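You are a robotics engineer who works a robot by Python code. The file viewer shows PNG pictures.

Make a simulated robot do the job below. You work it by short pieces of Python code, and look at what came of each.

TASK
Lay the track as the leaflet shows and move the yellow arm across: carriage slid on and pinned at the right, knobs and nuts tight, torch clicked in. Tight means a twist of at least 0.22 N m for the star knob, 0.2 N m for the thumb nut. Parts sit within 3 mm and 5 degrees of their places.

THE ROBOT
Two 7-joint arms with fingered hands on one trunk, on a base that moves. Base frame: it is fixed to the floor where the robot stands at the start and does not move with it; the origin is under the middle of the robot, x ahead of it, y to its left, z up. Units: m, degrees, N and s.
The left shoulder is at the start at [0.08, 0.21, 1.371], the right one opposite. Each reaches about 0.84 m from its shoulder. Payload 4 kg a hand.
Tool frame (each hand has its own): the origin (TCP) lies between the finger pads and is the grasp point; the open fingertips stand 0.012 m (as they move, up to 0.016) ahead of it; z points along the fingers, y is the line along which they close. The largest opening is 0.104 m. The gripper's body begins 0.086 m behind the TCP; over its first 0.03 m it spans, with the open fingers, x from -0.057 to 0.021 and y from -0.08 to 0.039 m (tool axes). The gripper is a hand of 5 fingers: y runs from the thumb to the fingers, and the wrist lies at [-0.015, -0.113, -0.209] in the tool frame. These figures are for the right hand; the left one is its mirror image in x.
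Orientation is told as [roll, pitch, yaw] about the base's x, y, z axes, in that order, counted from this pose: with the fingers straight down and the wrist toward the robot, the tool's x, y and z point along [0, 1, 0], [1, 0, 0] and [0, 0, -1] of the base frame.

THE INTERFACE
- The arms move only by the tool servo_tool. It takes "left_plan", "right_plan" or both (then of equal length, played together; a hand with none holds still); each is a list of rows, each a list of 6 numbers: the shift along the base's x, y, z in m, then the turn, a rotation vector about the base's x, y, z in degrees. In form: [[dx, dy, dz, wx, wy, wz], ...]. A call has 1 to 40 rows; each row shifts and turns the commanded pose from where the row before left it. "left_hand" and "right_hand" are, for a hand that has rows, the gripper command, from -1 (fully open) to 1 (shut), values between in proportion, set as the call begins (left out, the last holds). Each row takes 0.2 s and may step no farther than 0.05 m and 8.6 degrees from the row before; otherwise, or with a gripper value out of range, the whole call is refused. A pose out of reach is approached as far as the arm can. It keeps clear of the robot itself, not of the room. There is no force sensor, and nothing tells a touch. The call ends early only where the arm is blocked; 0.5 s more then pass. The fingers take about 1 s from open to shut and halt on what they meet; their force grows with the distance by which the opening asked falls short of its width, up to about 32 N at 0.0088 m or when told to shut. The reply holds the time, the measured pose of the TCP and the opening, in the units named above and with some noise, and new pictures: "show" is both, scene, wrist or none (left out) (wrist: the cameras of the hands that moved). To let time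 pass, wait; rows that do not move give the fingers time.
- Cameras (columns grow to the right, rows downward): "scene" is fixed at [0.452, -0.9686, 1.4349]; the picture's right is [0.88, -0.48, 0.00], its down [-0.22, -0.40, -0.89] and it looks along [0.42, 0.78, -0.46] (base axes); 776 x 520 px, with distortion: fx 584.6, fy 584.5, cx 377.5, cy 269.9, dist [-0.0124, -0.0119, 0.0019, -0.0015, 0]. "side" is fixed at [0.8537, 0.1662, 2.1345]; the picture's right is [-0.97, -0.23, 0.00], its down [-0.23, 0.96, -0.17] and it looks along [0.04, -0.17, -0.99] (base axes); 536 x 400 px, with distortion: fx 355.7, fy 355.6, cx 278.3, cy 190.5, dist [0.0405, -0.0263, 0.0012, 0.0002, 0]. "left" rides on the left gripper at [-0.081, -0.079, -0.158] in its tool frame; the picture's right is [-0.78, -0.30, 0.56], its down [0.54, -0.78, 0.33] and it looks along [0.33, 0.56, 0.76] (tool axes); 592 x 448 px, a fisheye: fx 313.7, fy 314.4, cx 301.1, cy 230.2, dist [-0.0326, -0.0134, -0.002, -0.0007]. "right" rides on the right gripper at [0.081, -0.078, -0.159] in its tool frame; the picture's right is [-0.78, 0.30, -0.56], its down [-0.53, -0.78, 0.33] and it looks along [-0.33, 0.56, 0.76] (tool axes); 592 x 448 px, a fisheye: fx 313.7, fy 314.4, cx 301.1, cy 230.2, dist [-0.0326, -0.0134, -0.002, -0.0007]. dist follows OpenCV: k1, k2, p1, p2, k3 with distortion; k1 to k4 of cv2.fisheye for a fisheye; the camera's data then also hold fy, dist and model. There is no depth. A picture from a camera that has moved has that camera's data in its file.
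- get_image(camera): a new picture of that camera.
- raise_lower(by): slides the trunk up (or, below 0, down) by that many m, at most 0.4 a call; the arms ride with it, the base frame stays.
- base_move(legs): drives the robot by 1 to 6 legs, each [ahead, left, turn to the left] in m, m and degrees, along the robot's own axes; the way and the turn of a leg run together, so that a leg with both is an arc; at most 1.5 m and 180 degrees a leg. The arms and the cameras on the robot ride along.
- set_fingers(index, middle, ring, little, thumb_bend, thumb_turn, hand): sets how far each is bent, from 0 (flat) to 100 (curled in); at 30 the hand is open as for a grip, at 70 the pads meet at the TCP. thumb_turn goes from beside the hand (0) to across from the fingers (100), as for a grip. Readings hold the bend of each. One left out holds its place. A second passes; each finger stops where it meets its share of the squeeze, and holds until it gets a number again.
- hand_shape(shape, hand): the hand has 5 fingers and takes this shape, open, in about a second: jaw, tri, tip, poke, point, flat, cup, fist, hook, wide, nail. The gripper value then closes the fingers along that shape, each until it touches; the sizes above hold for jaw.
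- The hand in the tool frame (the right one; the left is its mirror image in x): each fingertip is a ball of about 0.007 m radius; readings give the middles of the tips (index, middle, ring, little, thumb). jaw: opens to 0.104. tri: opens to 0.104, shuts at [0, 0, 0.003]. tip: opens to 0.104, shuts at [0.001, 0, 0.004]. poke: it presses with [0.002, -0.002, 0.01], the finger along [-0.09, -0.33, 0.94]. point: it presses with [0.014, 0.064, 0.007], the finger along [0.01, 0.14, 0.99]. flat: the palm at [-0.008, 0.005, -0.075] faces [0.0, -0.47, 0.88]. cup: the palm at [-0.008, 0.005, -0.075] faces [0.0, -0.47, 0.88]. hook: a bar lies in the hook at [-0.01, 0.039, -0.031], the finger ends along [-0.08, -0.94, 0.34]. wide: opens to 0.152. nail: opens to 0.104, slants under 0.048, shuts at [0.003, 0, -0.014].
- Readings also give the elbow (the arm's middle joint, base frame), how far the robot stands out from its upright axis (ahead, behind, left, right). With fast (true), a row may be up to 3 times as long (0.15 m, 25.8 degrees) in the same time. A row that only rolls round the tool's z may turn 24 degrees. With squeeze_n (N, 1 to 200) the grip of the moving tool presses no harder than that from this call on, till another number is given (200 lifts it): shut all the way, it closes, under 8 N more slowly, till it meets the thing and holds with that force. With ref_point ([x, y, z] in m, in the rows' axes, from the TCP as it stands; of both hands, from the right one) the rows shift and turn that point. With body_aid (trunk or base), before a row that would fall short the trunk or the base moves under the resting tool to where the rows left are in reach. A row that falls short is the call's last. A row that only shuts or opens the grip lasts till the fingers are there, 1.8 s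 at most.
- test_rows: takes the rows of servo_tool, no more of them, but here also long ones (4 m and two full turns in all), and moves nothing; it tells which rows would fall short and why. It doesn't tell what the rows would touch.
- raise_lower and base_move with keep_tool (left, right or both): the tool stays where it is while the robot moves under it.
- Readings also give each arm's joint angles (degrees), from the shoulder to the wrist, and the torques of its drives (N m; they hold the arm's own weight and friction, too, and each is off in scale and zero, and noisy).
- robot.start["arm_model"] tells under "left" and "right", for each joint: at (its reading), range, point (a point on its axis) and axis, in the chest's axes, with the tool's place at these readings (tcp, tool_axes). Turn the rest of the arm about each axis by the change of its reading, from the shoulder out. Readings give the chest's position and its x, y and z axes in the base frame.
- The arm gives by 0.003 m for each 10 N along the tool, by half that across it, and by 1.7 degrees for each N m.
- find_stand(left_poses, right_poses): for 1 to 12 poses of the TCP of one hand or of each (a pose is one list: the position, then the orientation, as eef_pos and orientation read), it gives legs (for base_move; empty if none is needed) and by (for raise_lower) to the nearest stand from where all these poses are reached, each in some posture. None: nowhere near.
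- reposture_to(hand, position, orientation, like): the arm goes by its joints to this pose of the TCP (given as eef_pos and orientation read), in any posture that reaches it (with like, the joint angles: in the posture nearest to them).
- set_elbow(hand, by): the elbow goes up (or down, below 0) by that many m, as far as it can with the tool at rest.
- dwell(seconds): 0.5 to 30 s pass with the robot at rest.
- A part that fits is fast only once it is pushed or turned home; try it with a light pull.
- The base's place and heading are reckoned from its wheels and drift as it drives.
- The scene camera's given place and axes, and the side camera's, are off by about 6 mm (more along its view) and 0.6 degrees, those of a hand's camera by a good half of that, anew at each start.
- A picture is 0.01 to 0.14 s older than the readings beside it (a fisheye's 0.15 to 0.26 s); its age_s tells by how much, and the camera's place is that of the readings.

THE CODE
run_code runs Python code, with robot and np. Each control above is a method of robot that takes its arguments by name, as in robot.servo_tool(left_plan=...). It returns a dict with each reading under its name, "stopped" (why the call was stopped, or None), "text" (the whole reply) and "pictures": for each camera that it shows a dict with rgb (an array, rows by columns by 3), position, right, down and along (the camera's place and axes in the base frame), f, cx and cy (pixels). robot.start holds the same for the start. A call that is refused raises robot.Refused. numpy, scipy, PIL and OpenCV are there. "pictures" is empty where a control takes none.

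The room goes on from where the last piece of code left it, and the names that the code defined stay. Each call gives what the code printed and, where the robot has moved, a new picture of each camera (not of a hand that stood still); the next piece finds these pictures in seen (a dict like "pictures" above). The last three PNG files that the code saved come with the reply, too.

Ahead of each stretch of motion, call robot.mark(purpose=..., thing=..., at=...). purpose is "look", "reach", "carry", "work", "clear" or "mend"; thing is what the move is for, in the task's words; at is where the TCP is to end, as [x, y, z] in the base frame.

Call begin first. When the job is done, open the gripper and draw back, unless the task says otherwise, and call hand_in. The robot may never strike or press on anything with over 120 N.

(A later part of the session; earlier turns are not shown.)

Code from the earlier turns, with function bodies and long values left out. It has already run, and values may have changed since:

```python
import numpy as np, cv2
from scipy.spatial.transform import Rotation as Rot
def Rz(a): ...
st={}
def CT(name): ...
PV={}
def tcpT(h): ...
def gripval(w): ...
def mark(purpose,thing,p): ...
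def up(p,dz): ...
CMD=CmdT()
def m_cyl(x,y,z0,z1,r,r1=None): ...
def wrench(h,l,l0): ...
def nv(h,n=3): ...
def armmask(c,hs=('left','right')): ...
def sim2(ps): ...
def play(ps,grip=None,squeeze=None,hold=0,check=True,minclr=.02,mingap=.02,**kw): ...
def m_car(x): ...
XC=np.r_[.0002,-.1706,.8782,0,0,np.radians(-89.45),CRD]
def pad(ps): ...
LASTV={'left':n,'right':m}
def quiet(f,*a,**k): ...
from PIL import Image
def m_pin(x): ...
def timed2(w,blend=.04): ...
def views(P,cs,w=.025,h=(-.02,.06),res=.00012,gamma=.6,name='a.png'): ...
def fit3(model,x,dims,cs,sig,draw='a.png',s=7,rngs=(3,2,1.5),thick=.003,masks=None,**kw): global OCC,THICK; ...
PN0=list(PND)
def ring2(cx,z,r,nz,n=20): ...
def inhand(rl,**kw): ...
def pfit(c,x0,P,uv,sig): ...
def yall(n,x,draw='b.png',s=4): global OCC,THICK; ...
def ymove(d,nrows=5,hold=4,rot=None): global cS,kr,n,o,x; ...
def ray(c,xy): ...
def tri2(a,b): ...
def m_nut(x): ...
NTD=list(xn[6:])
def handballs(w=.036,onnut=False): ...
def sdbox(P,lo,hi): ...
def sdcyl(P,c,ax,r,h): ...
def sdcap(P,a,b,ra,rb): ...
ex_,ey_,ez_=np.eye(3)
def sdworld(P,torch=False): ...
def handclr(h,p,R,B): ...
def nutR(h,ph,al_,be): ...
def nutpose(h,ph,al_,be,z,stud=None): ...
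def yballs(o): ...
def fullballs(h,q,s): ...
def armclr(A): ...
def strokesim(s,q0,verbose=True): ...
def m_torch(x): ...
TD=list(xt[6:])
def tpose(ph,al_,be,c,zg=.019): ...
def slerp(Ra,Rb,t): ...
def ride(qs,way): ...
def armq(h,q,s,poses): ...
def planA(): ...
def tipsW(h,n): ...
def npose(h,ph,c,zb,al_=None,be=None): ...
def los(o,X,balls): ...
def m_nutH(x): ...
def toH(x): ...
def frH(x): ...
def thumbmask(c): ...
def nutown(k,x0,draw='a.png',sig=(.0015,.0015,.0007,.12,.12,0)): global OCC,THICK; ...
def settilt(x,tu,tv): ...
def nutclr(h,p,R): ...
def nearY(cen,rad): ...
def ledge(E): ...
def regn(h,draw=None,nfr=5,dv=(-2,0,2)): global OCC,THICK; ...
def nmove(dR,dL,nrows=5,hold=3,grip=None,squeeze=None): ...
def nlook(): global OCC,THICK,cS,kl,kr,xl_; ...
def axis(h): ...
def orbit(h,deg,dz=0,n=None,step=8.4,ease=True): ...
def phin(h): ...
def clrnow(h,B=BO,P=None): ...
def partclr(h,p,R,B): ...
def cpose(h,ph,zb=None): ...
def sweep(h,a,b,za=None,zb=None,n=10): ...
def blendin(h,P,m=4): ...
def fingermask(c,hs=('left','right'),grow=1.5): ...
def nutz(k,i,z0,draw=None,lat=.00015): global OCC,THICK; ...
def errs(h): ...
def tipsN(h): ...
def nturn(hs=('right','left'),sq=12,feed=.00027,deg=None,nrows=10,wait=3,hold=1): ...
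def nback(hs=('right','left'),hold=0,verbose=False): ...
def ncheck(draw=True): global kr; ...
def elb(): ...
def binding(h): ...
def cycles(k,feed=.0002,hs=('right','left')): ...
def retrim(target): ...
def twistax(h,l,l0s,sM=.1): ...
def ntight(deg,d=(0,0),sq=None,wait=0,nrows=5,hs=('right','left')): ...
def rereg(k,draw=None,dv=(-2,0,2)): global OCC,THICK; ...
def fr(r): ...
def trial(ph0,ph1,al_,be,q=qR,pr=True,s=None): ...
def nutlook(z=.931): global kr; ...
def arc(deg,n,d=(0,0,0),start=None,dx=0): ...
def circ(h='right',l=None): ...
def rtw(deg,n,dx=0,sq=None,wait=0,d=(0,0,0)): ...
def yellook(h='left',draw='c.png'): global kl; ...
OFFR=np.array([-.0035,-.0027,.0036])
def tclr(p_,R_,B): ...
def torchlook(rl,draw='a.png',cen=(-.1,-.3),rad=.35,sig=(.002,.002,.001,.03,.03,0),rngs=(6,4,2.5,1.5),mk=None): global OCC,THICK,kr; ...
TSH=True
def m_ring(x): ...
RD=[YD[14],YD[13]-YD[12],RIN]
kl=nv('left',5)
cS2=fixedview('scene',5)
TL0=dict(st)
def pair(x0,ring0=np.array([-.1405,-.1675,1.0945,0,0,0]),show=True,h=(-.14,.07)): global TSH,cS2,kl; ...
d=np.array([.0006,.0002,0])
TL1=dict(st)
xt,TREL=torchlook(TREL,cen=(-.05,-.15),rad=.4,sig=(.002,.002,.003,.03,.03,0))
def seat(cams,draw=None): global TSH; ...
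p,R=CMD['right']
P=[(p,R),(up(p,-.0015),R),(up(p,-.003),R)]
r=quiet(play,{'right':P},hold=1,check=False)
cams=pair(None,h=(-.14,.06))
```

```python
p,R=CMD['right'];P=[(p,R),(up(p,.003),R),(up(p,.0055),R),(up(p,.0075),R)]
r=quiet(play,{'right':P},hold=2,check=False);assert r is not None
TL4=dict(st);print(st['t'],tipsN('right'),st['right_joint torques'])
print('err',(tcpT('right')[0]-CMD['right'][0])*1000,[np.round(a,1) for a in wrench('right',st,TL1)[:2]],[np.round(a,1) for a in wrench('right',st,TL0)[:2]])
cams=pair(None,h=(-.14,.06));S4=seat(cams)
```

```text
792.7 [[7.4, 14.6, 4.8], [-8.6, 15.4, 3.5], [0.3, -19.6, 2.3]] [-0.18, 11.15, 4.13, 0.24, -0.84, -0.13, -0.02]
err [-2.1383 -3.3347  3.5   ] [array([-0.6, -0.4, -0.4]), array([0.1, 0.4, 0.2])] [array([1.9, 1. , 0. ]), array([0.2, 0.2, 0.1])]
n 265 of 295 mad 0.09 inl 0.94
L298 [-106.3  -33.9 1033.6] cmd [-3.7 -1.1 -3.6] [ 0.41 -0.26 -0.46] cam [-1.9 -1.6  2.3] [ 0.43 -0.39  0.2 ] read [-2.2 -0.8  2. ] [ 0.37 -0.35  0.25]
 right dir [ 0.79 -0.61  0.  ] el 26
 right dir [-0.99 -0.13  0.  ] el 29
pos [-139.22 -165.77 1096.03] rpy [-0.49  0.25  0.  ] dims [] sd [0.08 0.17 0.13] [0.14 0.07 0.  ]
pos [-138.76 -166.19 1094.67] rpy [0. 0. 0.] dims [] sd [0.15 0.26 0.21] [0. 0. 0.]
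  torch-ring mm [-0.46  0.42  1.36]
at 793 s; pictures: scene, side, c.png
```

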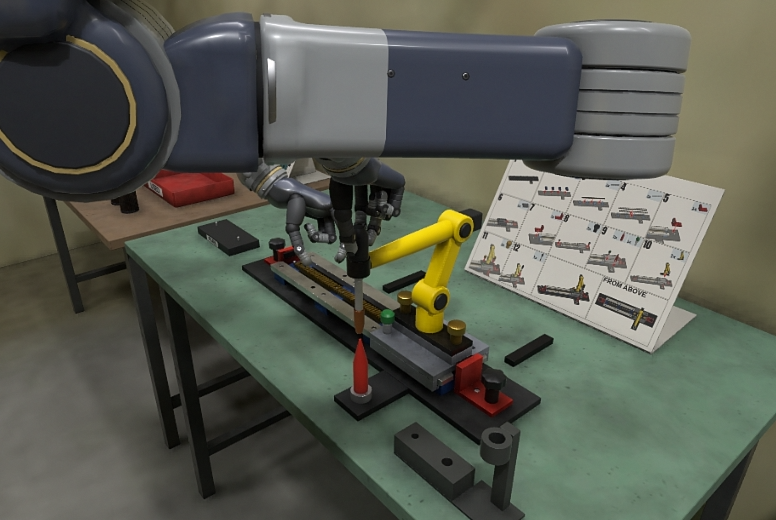

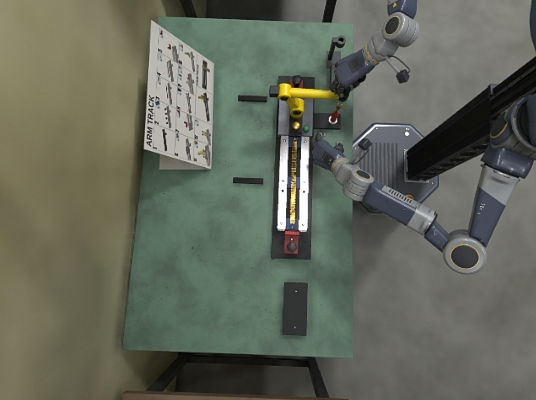

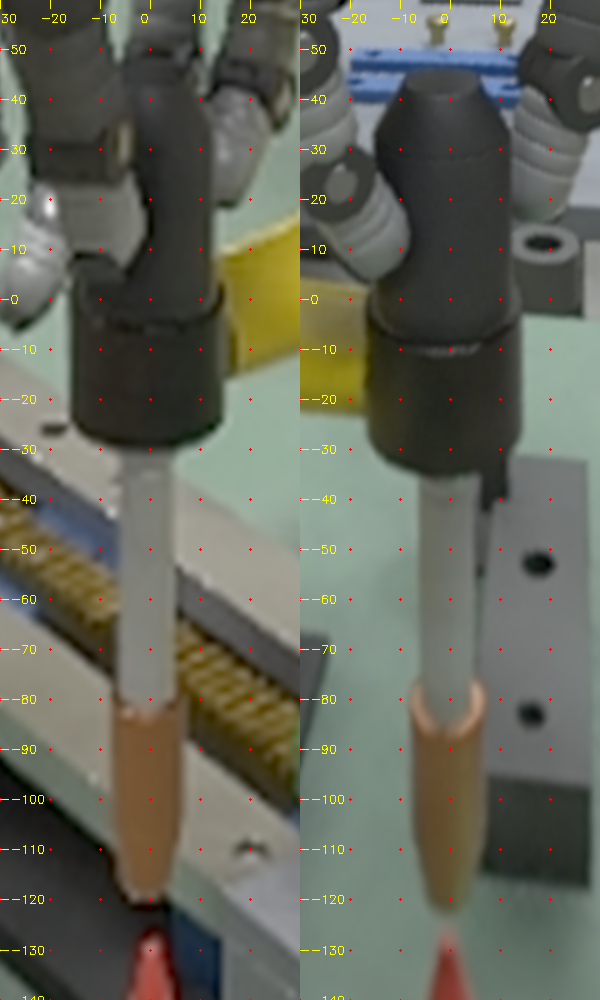

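```python
p,R=CMD['right'];P=[(p,R),(up(p,.0013),R),(up(p,.0026),R)]
r=quiet(play,{'right':P},hold=2,check=False);assert r is not None
TL5=dict(st);print(st['t'],tipsN('right'),st['right_joint torques'])
print('err',(tcpT('right')[0]-CMD['right'][0])*1000,[np.round(a,1) for a in wrench('right',st,TL1)[:2]],[np.round(a,1) for a in wrench('right',st,TL4)[:2]])
cams=pair(None,h=(-.14,.06));S5=seat(cams)
```

```text
793.6 [[7.4, 14.6, 4.8], [-8.6, 15.4, 3.5], [0.3, -19.6, 2.3]] [-0.05, 12.71, 6.2, 0.33, -1.43, 0.23, 0.04]
err [-2.2948 -4.8298  1.    ] [array([-1.3,  0. , -6.4]), array([-0.1,  0.3,  0. ])] [array([-0.6,  0.4, -6. ]), array([-0.2, -0.1, -0.1])]
n 265 of 294 mad 0.09 inl 0.94
L299 [-106.2  -34.  1033.5] cmd [-3.8 -1.  -3.5] [ 0.42 -0.28 -0.45] cam [-1.8 -1.8  2.3] [ 0.44 -0.39  0.19] read [-2.1 -1.   2. ] [ 0.39 -0.37  0.26]
 right dir [ 0.79 -0.61  0.  ] el 26
 right dir [-0.99 -0.13  0.  ] el 29
pos [-138.94 -166.11 1095.91] rpy [-0.64  0.47  0.  ] dims [] sd [0.07 0.16 0.13] [0.14 0.07 0.  ]
pos [-138.69 -166.68 1094.86] rpy [0. 0. 0.] dims [] sd [0.15 0.25 0.2 ] [0. 0. 0.]
  torch-ring mm [-0.25  0.57  1.05]
at 794 s; pictures: scene, side, c.png
```

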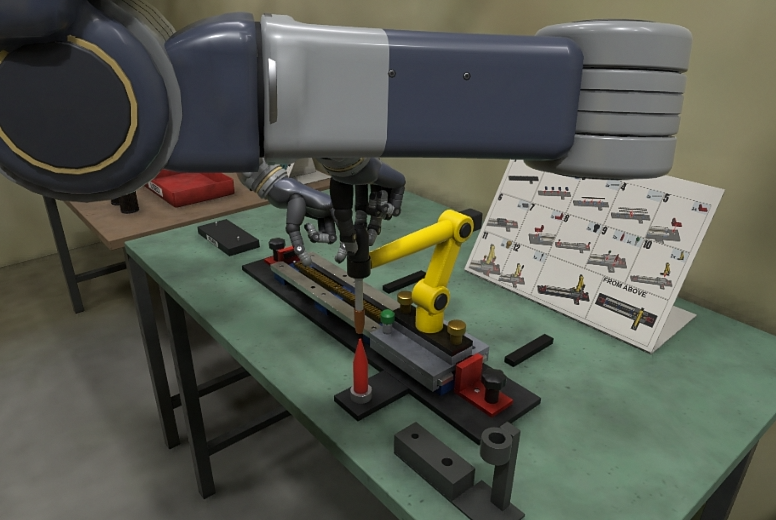

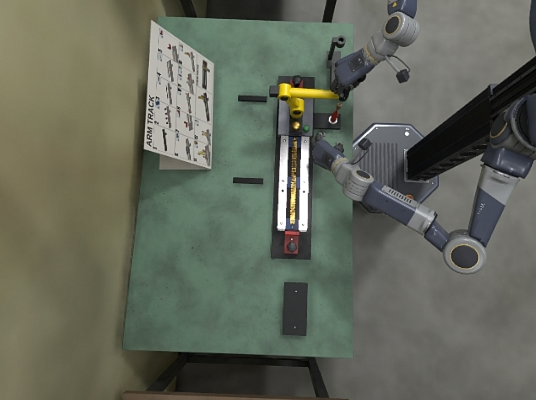

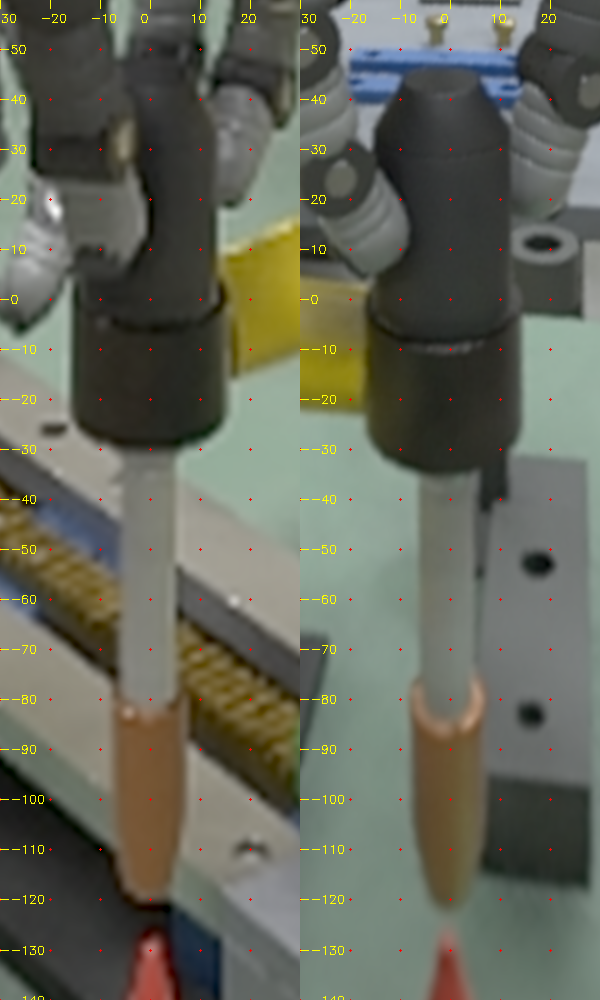

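```python
p,R=CMD['right'];P=[(p,R),(p+[0,-.0005,-.0022],R),(p+[-.0002,-.002,-.003],R),(p+[-.0004,-.0038,-.003],R)]
r=quiet(play,{'right':P},hold=2,check=False);assert r is not None
TL6=dict(st);print(st['t'],tipsN('right'),st['right_joint torques'])
print('err',(tcpT('right')[0]-CMD['right'][0])*1000,[np.round(a,1) for a in wrench('right',st,TL4)[:2]])
cams=pair(None,h=(-.14,.06));S6=seat(cams);xy=yellook(draw='b.png')
```

```text
794.7 [[7.4, 14.6, 4.8], [-8.6, 15.4, 3.5], [0.3, -19.6, 2.3]] [0.55, 12.32, 4.62, 0.07, -0.97, -0.33, -0.07]
err [-2.296  -2.1784  4.    ] [array([-0.6,  2.4, -2.8]), array([-0.1, -0.3, -0.2])]
n 265 of 295 mad 0.09 inl 0.94
L300 [-106.5  -33.6 1033.5] cmd [-3.5 -1.4 -3.5] [ 0.42 -0.27 -0.46] cam [-1.7 -1.9  2. ] [ 0.41 -0.38  0.19] read [-2.  -1.1  1.9] [ 0.39 -0.36  0.25]
 right dir [ 0.79 -0.61  0.  ] el 26
 right dir [-0.99 -0.13  0.  ] el 29
pos [-139.58 -167.8  1095.33] rpy [-0.87  0.49  0.  ] dims [] sd [0.07 0.15 0.11] [0.13 0.06 0.  ]
pos [-139.48 -168.64 1094.76] rpy [0. 0. 0.] dims [] sd [0.16 0.25 0.2 ] [0. 0. 0.]
  torch-ring mm [-0.1   0.85  0.57]
n 267 of 296 mad 0.1 inl 0.93
L301 [-106.6  -33.6 1033.7] cmd [-3.4 -1.4 -3.7] [ 0.4  -0.27 -0.46] cam [-1.6 -1.9  1.9] [ 0.39 -0.37  0.18] read [-1.9 -1.   1.7] [ 0.36 -0.36  0.25]
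n 194 of 261 mad 0.24 inl 0.76
pos [  -0.02 -169.99  920.01] rpy [-0.29  0.33  0.23] dims [] sd [0.18 0.26 0.27] [0.09 0.05 0.11]
at 795 s; pictures: scene, side, c.png, b.png
```

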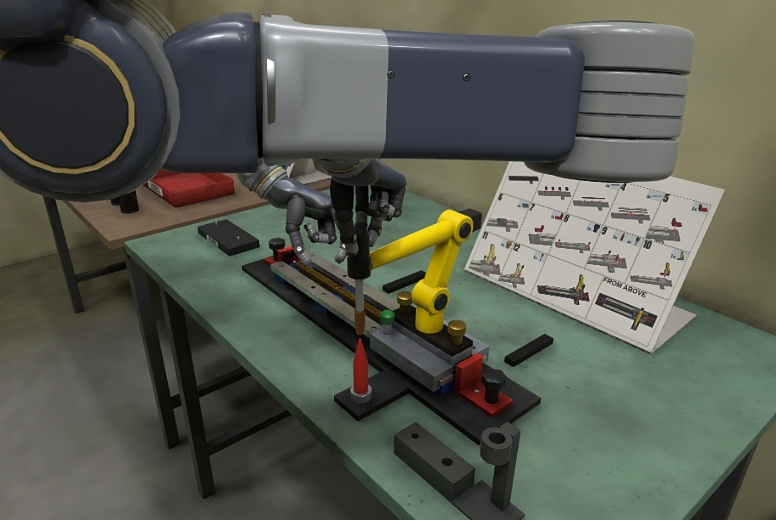

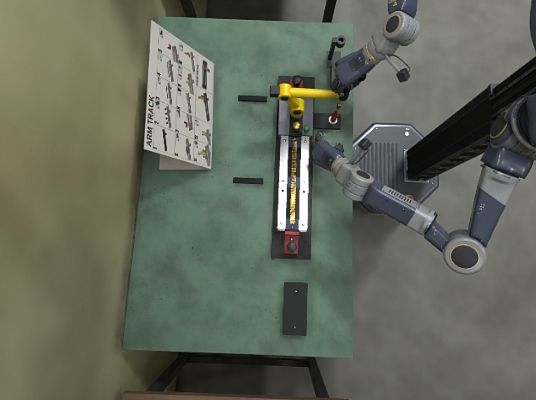

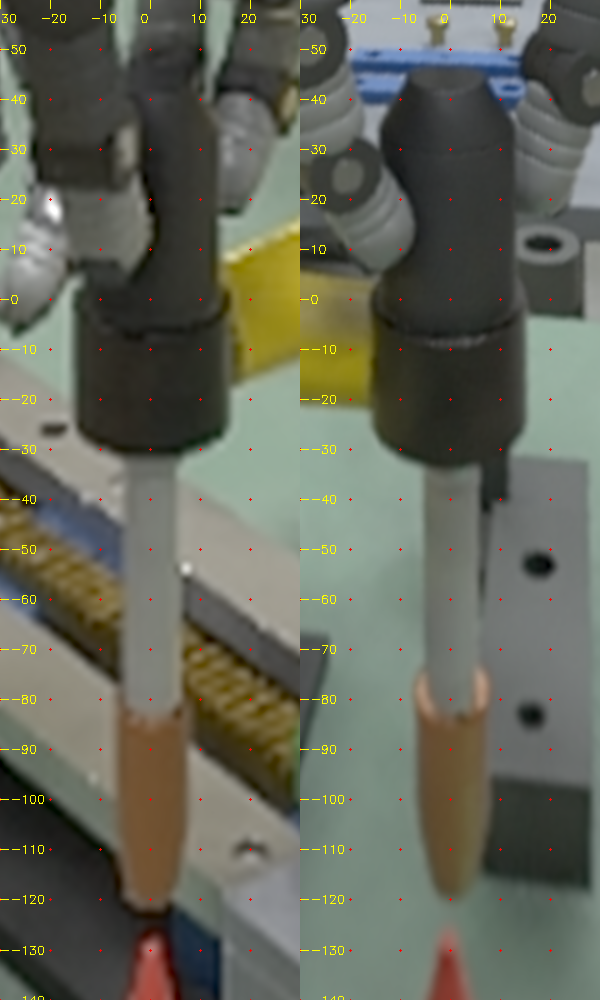

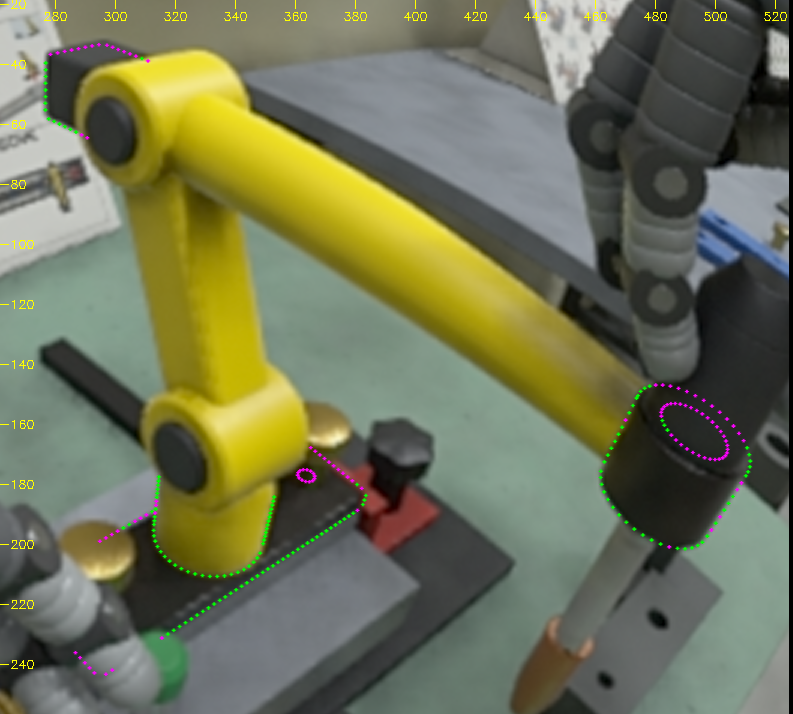

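```python
p,R=CMD['right'];pl,Rl=CMD['left']
pe=np.array([-.17,-.33,1.22]);Re=Rz(np.radians(-15))@R@Rot.from_euler('x',8,degrees=True).as_matrix()
PR=[(p,R),(p+[0,.0006,0],R),(p+[0,.001,0],R)]+timed2([(p+[0,.001,0],R),(up(p,.065),R,.12),(pe,Re,.2)],.03)[1:]
ple=np.array([-.16,.10,1.16]);Rle=nutR('left',-15,5,20)
PL=[(pl,Rl)]*2+timed2([(pl,Rl),(ple,Rle,.15)],.03)
ps=pad({'right':PR,'left':PL});sim2(ps)
def tclr2(p_,R_,B):
    X=p_+B[:,:3]@R_.T;d=sdcyl(X,np.array([-.14,-.169,1.095+.022]),ez_,.0138,.022)-B[:,3];return round(d.min()*1000)
print([tclr2(a+OFFR,b,handballs(.052)) for a,b in PR])
print([round(handclr('right',a+OFFR,b,handballs(.052))[0]*1000) for a,b in PR],[round(handclr('left',a,b,handballs(.04))[0]*1000) for a,b in PL])
im=Image.fromarray(cams[0]['rgb'].astype(np.uint8)).crop((455,130,735,360)).resize((1400,1150),Image.BICUBIC);im.save('a.png')
im=Image.fromarray(CT(kl)['rgb'].astype(np.uint8)).crop((70,0,310,180)).resize((1200,900),Image.BICUBIC);im.save('b.png')
```

```text
sim: min clr 0.052 at row 1 elbow [-0.23 -0.53  1.36] | min margin 23 at 9 [ 59.  98. -78. 124.  79. -80.  58.] | max err 0.0001 | end [ 59.  98. -78. 124.  79. -80.  58.] [-0.35 -0.64  1.42]
 sim: min clr 0.131 at row 0 elbow [-0.41  0.3   1.24] | min margin 19 at 9 [ 88.  90. -94. 112. 102. -51.  11.] | max err 0.0001 | end [ 88.  90. -94. 112. 102. -51.  11.] [-0.5   0.34  1.38]
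 rows 10 arm gap 0.099 at 1 (np.int64(7), np.int64(7)) end 0.27
[11, 12, 12, 12, 18, 36, 49, 75, 109, 137, 148]
[13, 14, 14, 28, 52, 77, 91, 110, 137, 161, 171] [98, 98, 98, 112, 128, 146, 165, 186, 208, 229, 239]
at 795 s; pictures: a.png, b.png
```

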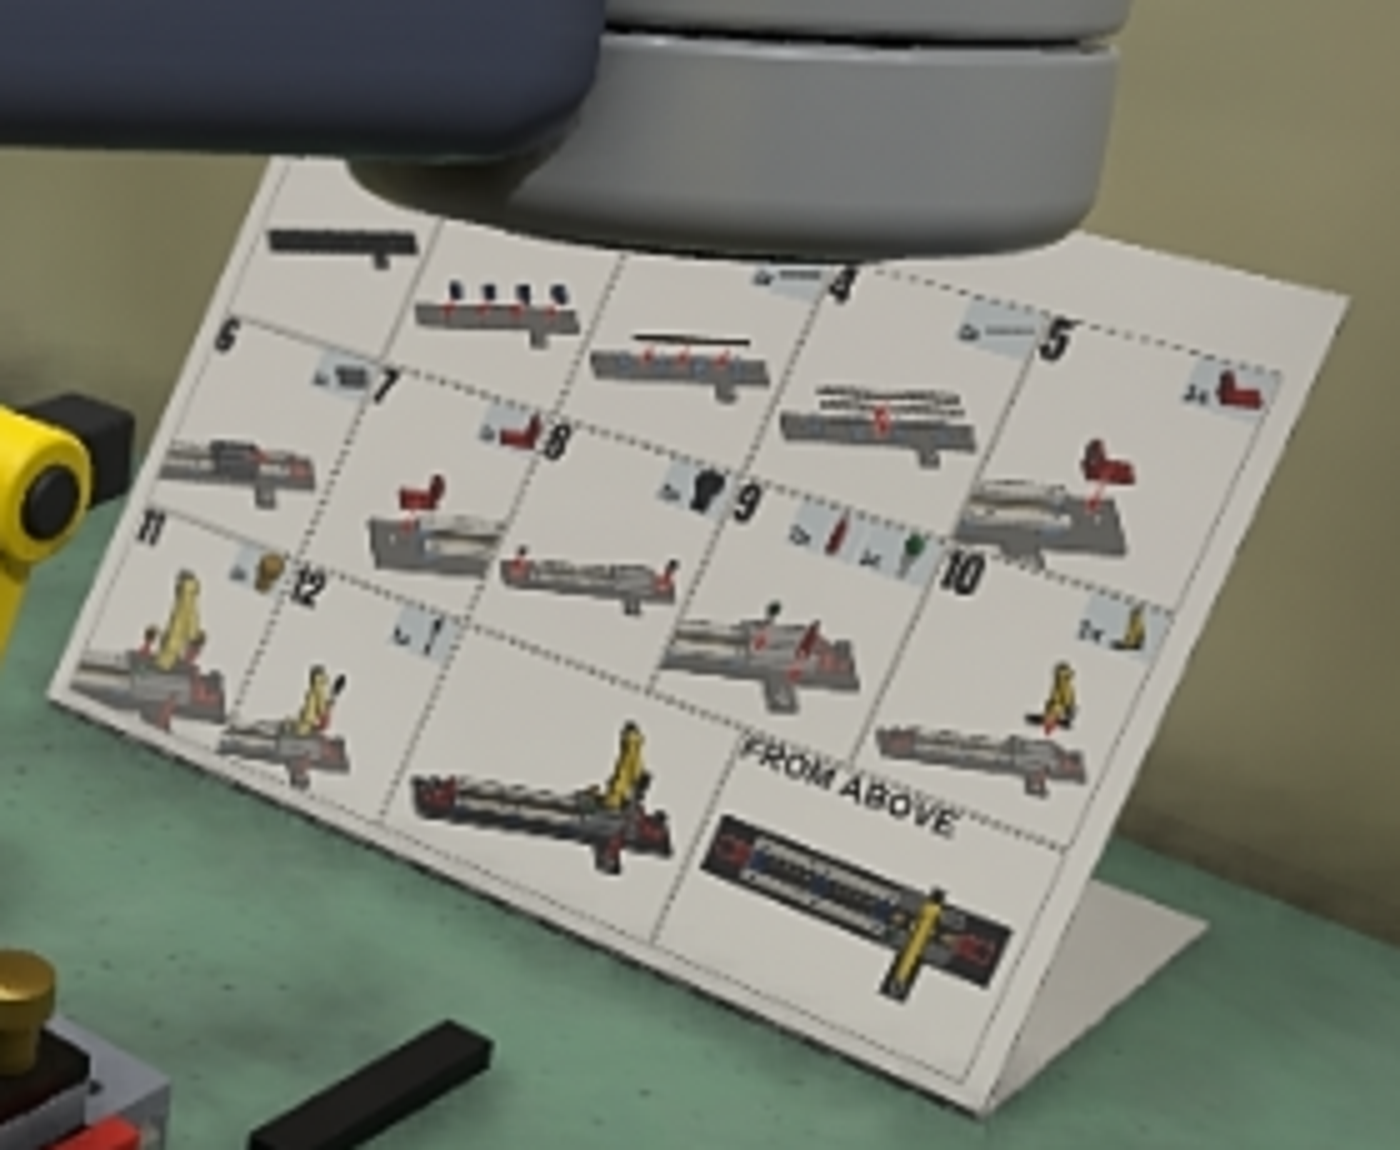

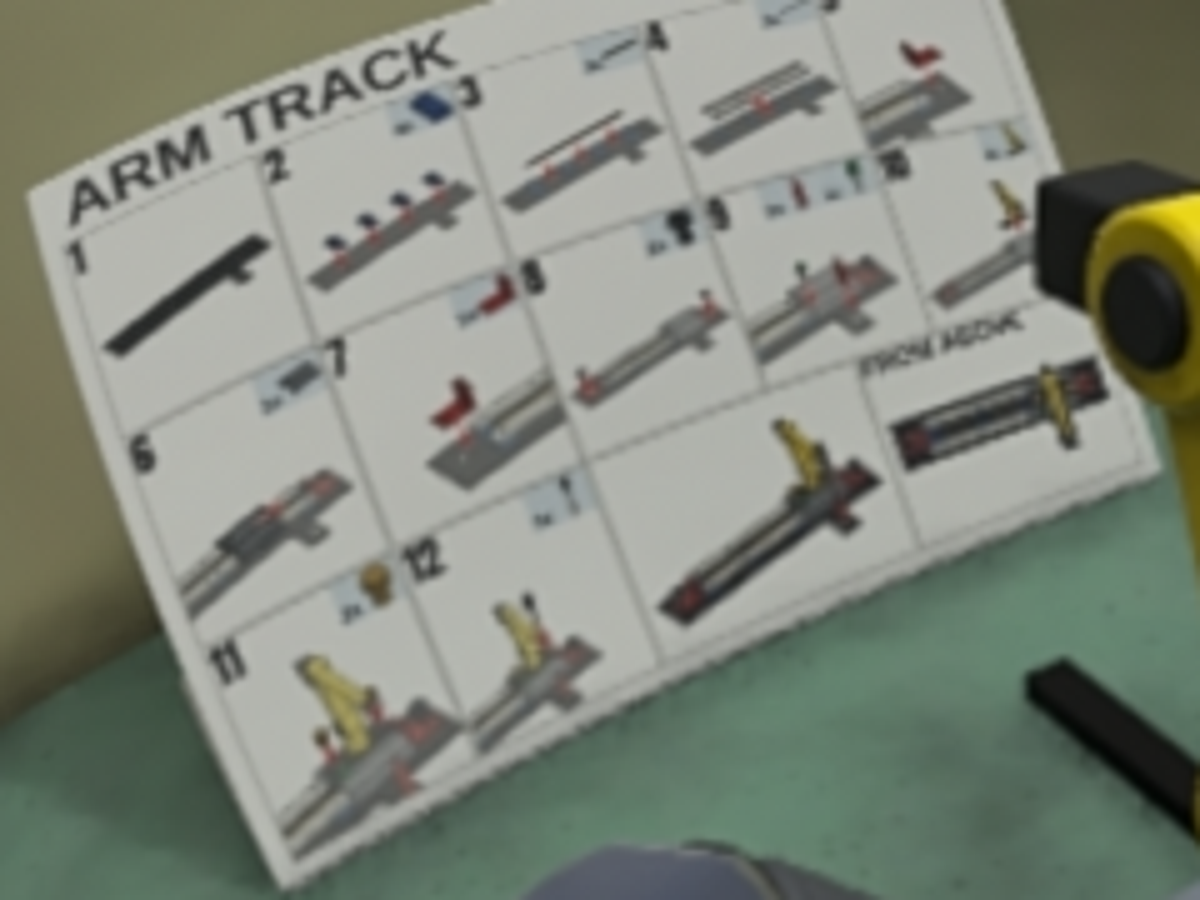

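```python
pe=np.array([-.15,-.27,1.215]);Re=Rz(np.radians(-8))@R
PR=[(p,R),(p+[0,.0006,0],R),(p+[0,.001,0],R)]+timed2([(p+[0,.001,0],R),(up(p,.065),R,.12),(pe,Re,.2)],.03)[1:]
ple=np.array([-.14,.06,1.11]);Rle=nutR('left',-20,3,32)
PL=[(pl,Rl)]*2+timed2([(pl,Rl),(ple,Rle,.12)],.03)
ps=pad({'right':PR,'left':PL});c,e,g=sim2(ps);assert c>.03 and e<.001 and g>.05
print([tclr2(a+OFFR,b,handballs(.052)) for a,b in PR])
mark('clear','torch',pe+OFFR)
r=quiet(play,ps,grip={'right':gripval(.06),'left':gripval(.06)},squeeze=200,hold=2,check=False);assert r is not None
print(st['t'],st['right_width'],st['left_width'])
PV[LASTV['left']]=np.r_[PV[LASTV['left']][:3],0,0,0]
kl=nv('left',5);PV[kl]=PV[LASTV['left']].copy();LASTV['left']=kl;rereg(kl,dv=(-3,0,3),draw='b.png')
cams=pair(None,h=(-.16,.06));S7=seat(cams);xy=yellook(draw='a.png')
```

```text
sim: min clr 0.052 at row 1 elbow [-0.23 -0.53  1.36] | min margin 22 at 8 [ 49.  97. -82. 125.  68. -74.  63.] | max err 0.0001 | end [ 49.  97. -82. 125.  68. -74.  63.] [-0.31 -0.61  1.41]
 sim: min clr 0.131 at row 0 elbow [-0.41  0.3   1.24] | min margin 24 at 8 [ 83.  76. -99. 101. 107. -50.  -1.] | max err 0.0 | end [ 83.  76. -99. 101. 107. -50.  -1.] [-0.47  0.34  1.31]
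 rows 9 arm gap 0.099 at 1 (np.int64(7), np.int64(7)) end 0.247
[11, 12, 12, 12, 15, 32, 48, 69, 89, 98]
799.0 0.06 0.0588
n 351 of 401 mad 0.13 inl 0.95
L302 [-138.5   58.3 1113. ] cmd [-1.5  1.7 -3. ] [ 0.01  0.4  -0.07] cam [ 1.8 -2.2  2.6] [0.11 0.12 0.55] read [ 1.9 -0.3  2.7] [0.04 0.18 0.54]
n 350 of 399 mad 0.13 inl 0.95
L303 [-138.8   58.2 1112.7] cmd [-1.2  1.8 -2.7] [ 0.02  0.49 -0.06] cam [ 2.1 -2.1  3. ] [0.12 0.21 0.56] read [ 2.2 -0.2  3. ] [0.05 0.27 0.54]
 right dir [ 0.79 -0.61  0.  ] el 26
 right dir [-0.98 -0.22  0.  ] el 36
pos [-142.05 -170.56 1096.4 ] rpy [-0.2  -0.15  0.  ] dims [] sd [0.09 0.15 0.16] [0.13 0.08 0.  ]
pos [-140.55 -169.14 1094.82] rpy [0. 0. 0.] dims [] sd [0.17 0.26 0.23] [0. 0. 0.]
  torch-ring mm [-1.5  -1.42  1.58]
n 351 of 399 mad 0.12 inl 0.95
L304 [-139.    58.1 1112.6] cmd [-1.   1.9 -2.6] [ 0.01  0.53 -0.06] cam [ 2.3 -2.   3. ] [0.11 0.25 0.56] read [ 2.4 -0.1  3.1] [0.04 0.31 0.54]
n 237 of 307 mad 0.26 inl 0.79
pos [  -1.24 -170.43  921.14] rpy [-0.1  -0.31  0.39] dims [] sd [0.22 0.3  0.35] [0.1  0.06 0.12]
at 799 s; pictures: scene, right, left, side, b.png, c.png, a.png
```

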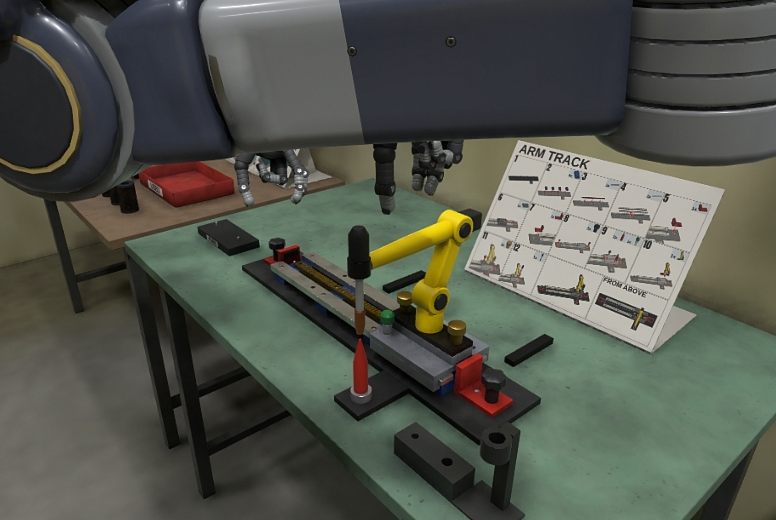

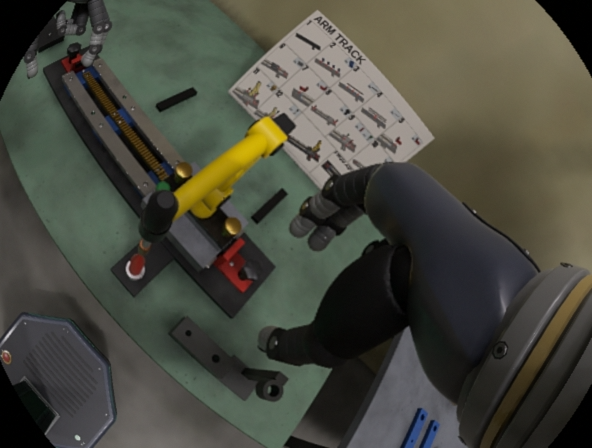

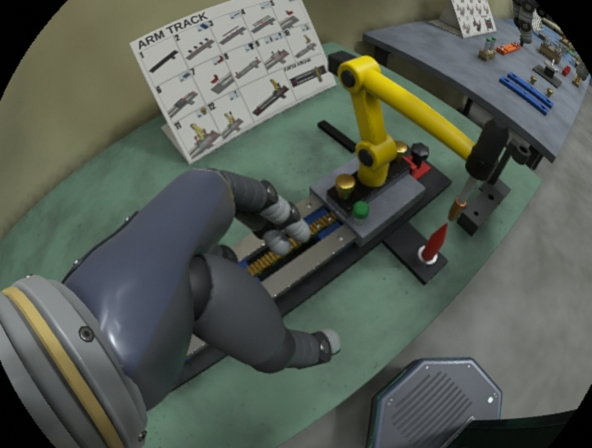

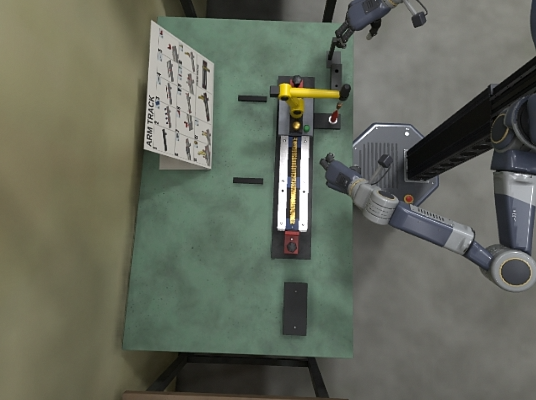

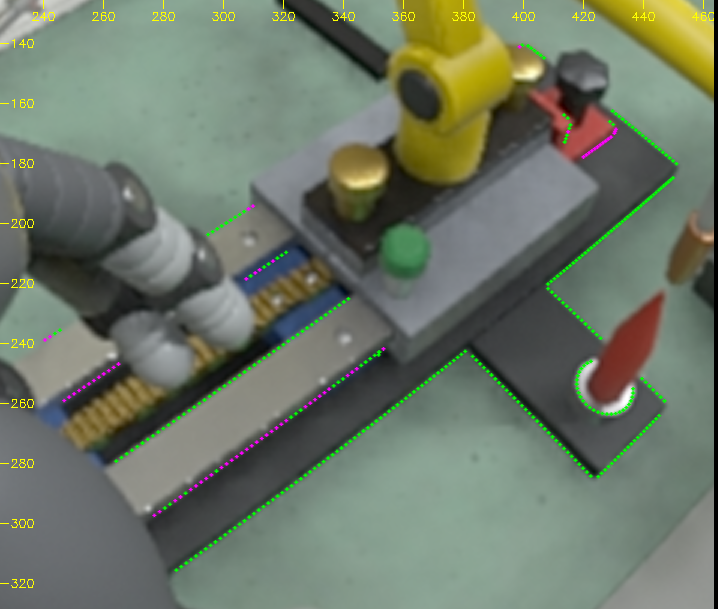

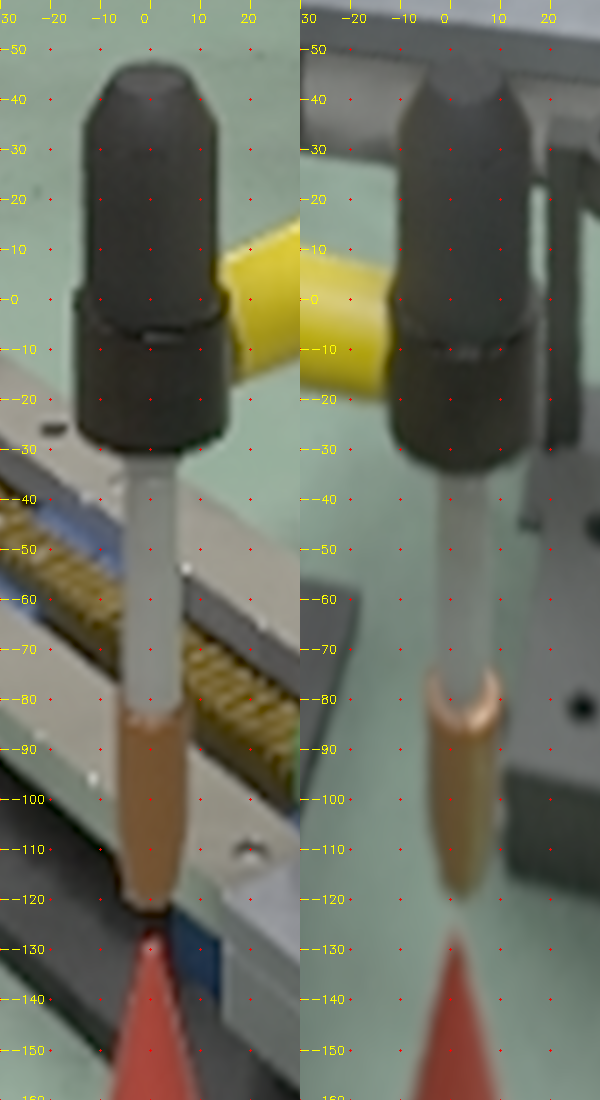

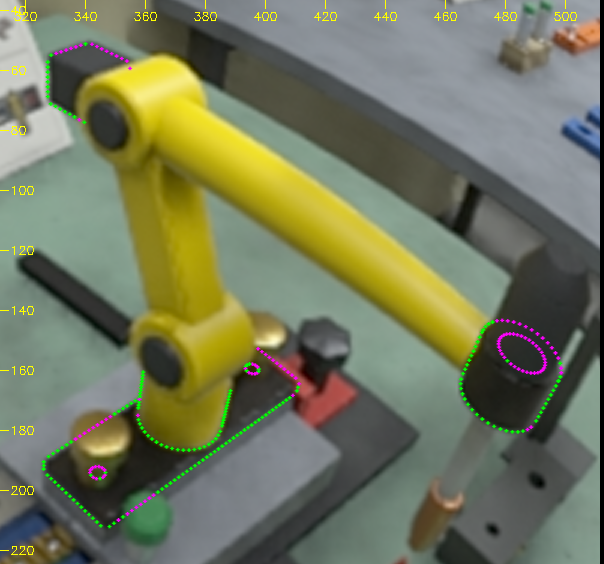

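```python
kr=nv('right',5);PV[kr]=np.r_[PV[LASTV['right']][:3],0,0,0];LASTV['right']=kr;rereg(kr,dv=(-3,0,3))
cs=[cS2,CT(kl),CT(kr)]
print('pin');xp=fit3(m_pin,np.array([-.038,-.110,.9052,0,0,0]),PN0,cs[:2],[.002,.002,.003,.03,.03,0],draw=None,rngs=(3,2,1.5))
print('carriage');xc=fit3(m_car,np.array([0,-.170,.8782,0,0,-np.pi/2]),XC[6:],cs,[.002,.002,.001,.005,.005,.02],draw='b.png',s=4,rngs=(3,2,1.5))
for v in(-.112,-.228):
    print('nut',v);fit3(m_nut,np.array([0,v,.931,0,0,0]),NTD,[cs[0],cs[2]] if v<-.2 else cs[:2],[.002,.002,.002,0,0,0],draw=None,rngs=(3,2,1.5))
views(np.array([-.038,-.110,.9052]),cs[:2],w=.03,h=(-.02,.06),res=.00014,name='c.png')
s0=robot.start['pictures']['side']['rgb'];s1=robot.get_image(camera='side')['pictures']['side']['rgb']
a=np.hstack([s0[0:380,110:380],s1[0:380,110:380]]);Image.fromarray(a.astype(np.uint8)).resize((1350,950),Image.BICUBIC).save('a.png')
```

```text
n 645 of 726 mad 0.13 inl 0.94
R305 [-155.8 -272.3 1218.3] cmd [ 5.8  2.3 -3.3] [0.3  0.65 0.34] cam [ 3.1 -0.9  0.9] [ 0.2   0.6  -0.06] read [ 3.2 -1.5  0.9] [ 0.21  0.63 -0.05]
pin
n 251 of 271 mad 0.22 inl 0.85
pos [ -38.8  -110.13  905.52] rpy [ 0.09 -0.1   0.  ] dims [] sd [0.27 0.31 0.16] [0.58 0.53 0.  ]
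carriage
n 622 of 858 mad 0.28 inl 0.69
pos [  -1.17 -169.37  878.76] rpy [  0.41  -0.09 -89.57] dims [] sd [0.13 0.13 0.18] [0.14 0.15 0.12]
nut -0.112
n 192 of 198 mad 0.3 inl 0.77
pos [  -2.15 -110.79  931.88] rpy [0. 0. 0.] dims [] sd [0.19 0.16 0.2 ] [0. 0. 0.]
nut -0.228
n 172 of 192 mad 0.22 inl 0.85
pos [  -0.82 -227.23  932.17] rpy [0. 0. 0.] dims [] sd [0.27 0.2  0.28] [0. 0. 0.]
 right dir [ 0.76 -0.65  0.  ] el 33
 right dir [-0.79 -0.62  0.  ] el 56
at 799 s; pictures: b.png, c.png, a.png
```

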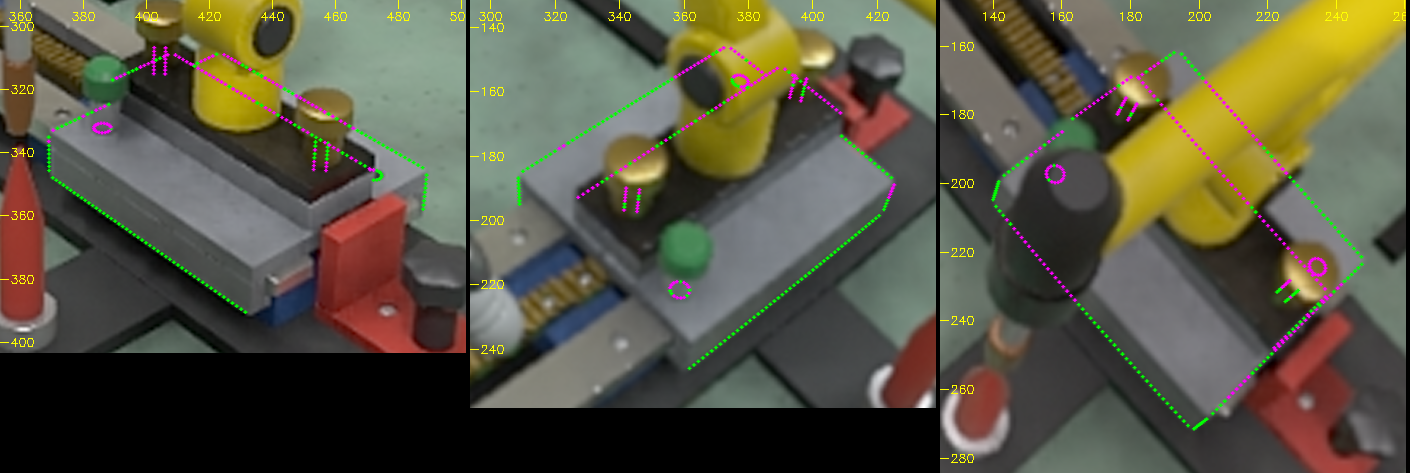

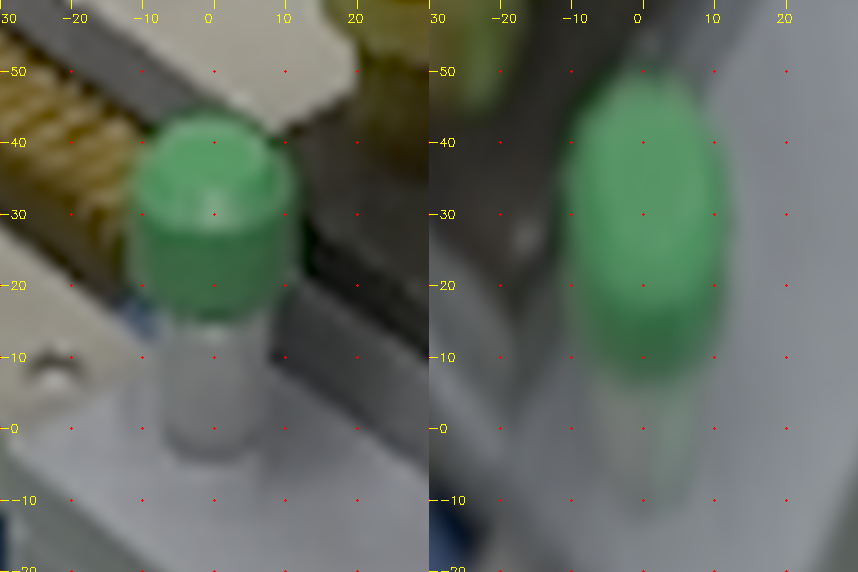

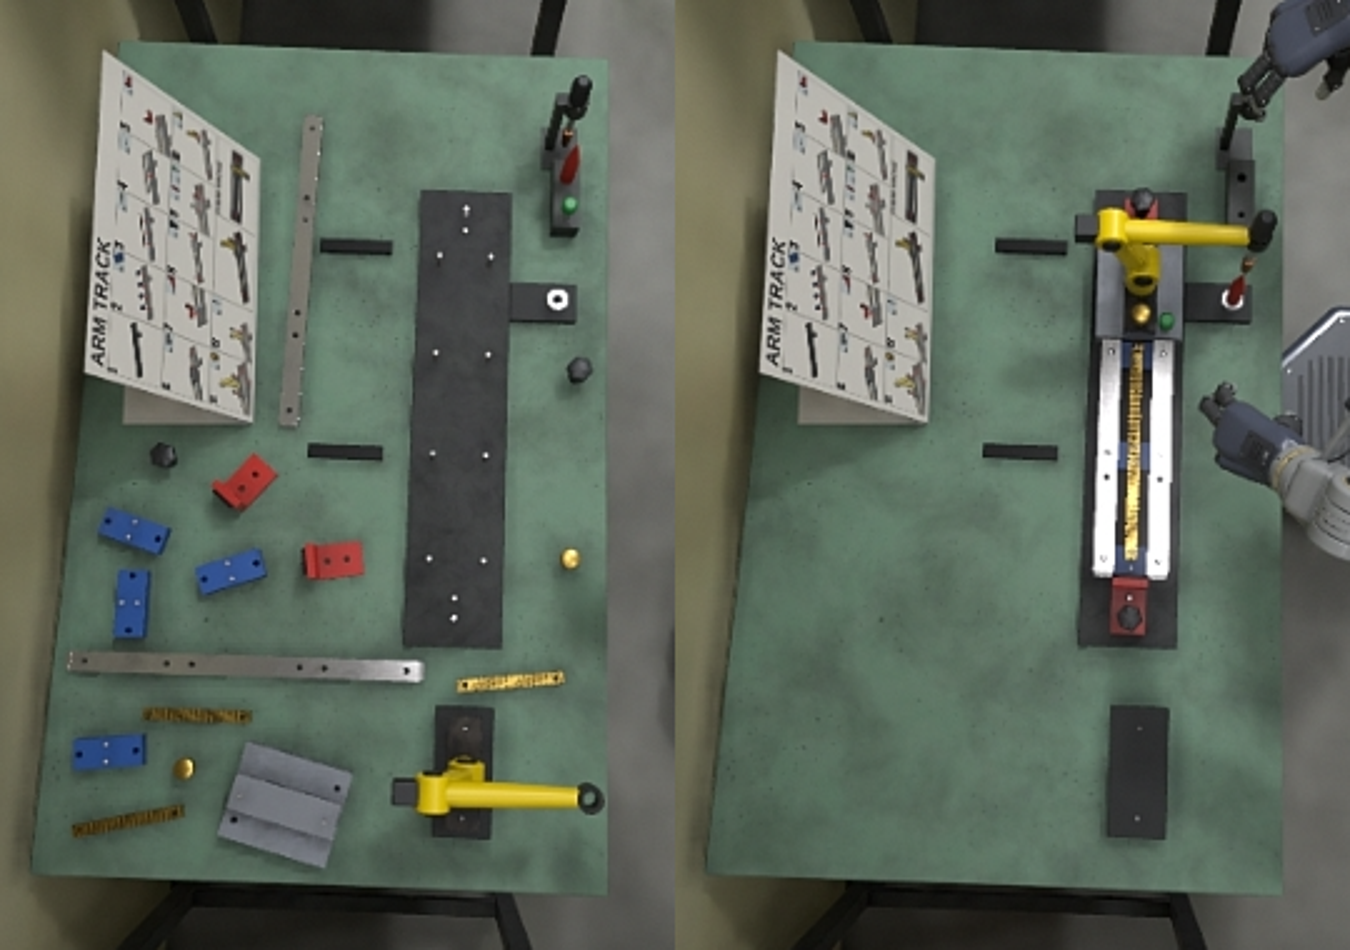

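Request:
hand_in()

```text
Handed in.
```

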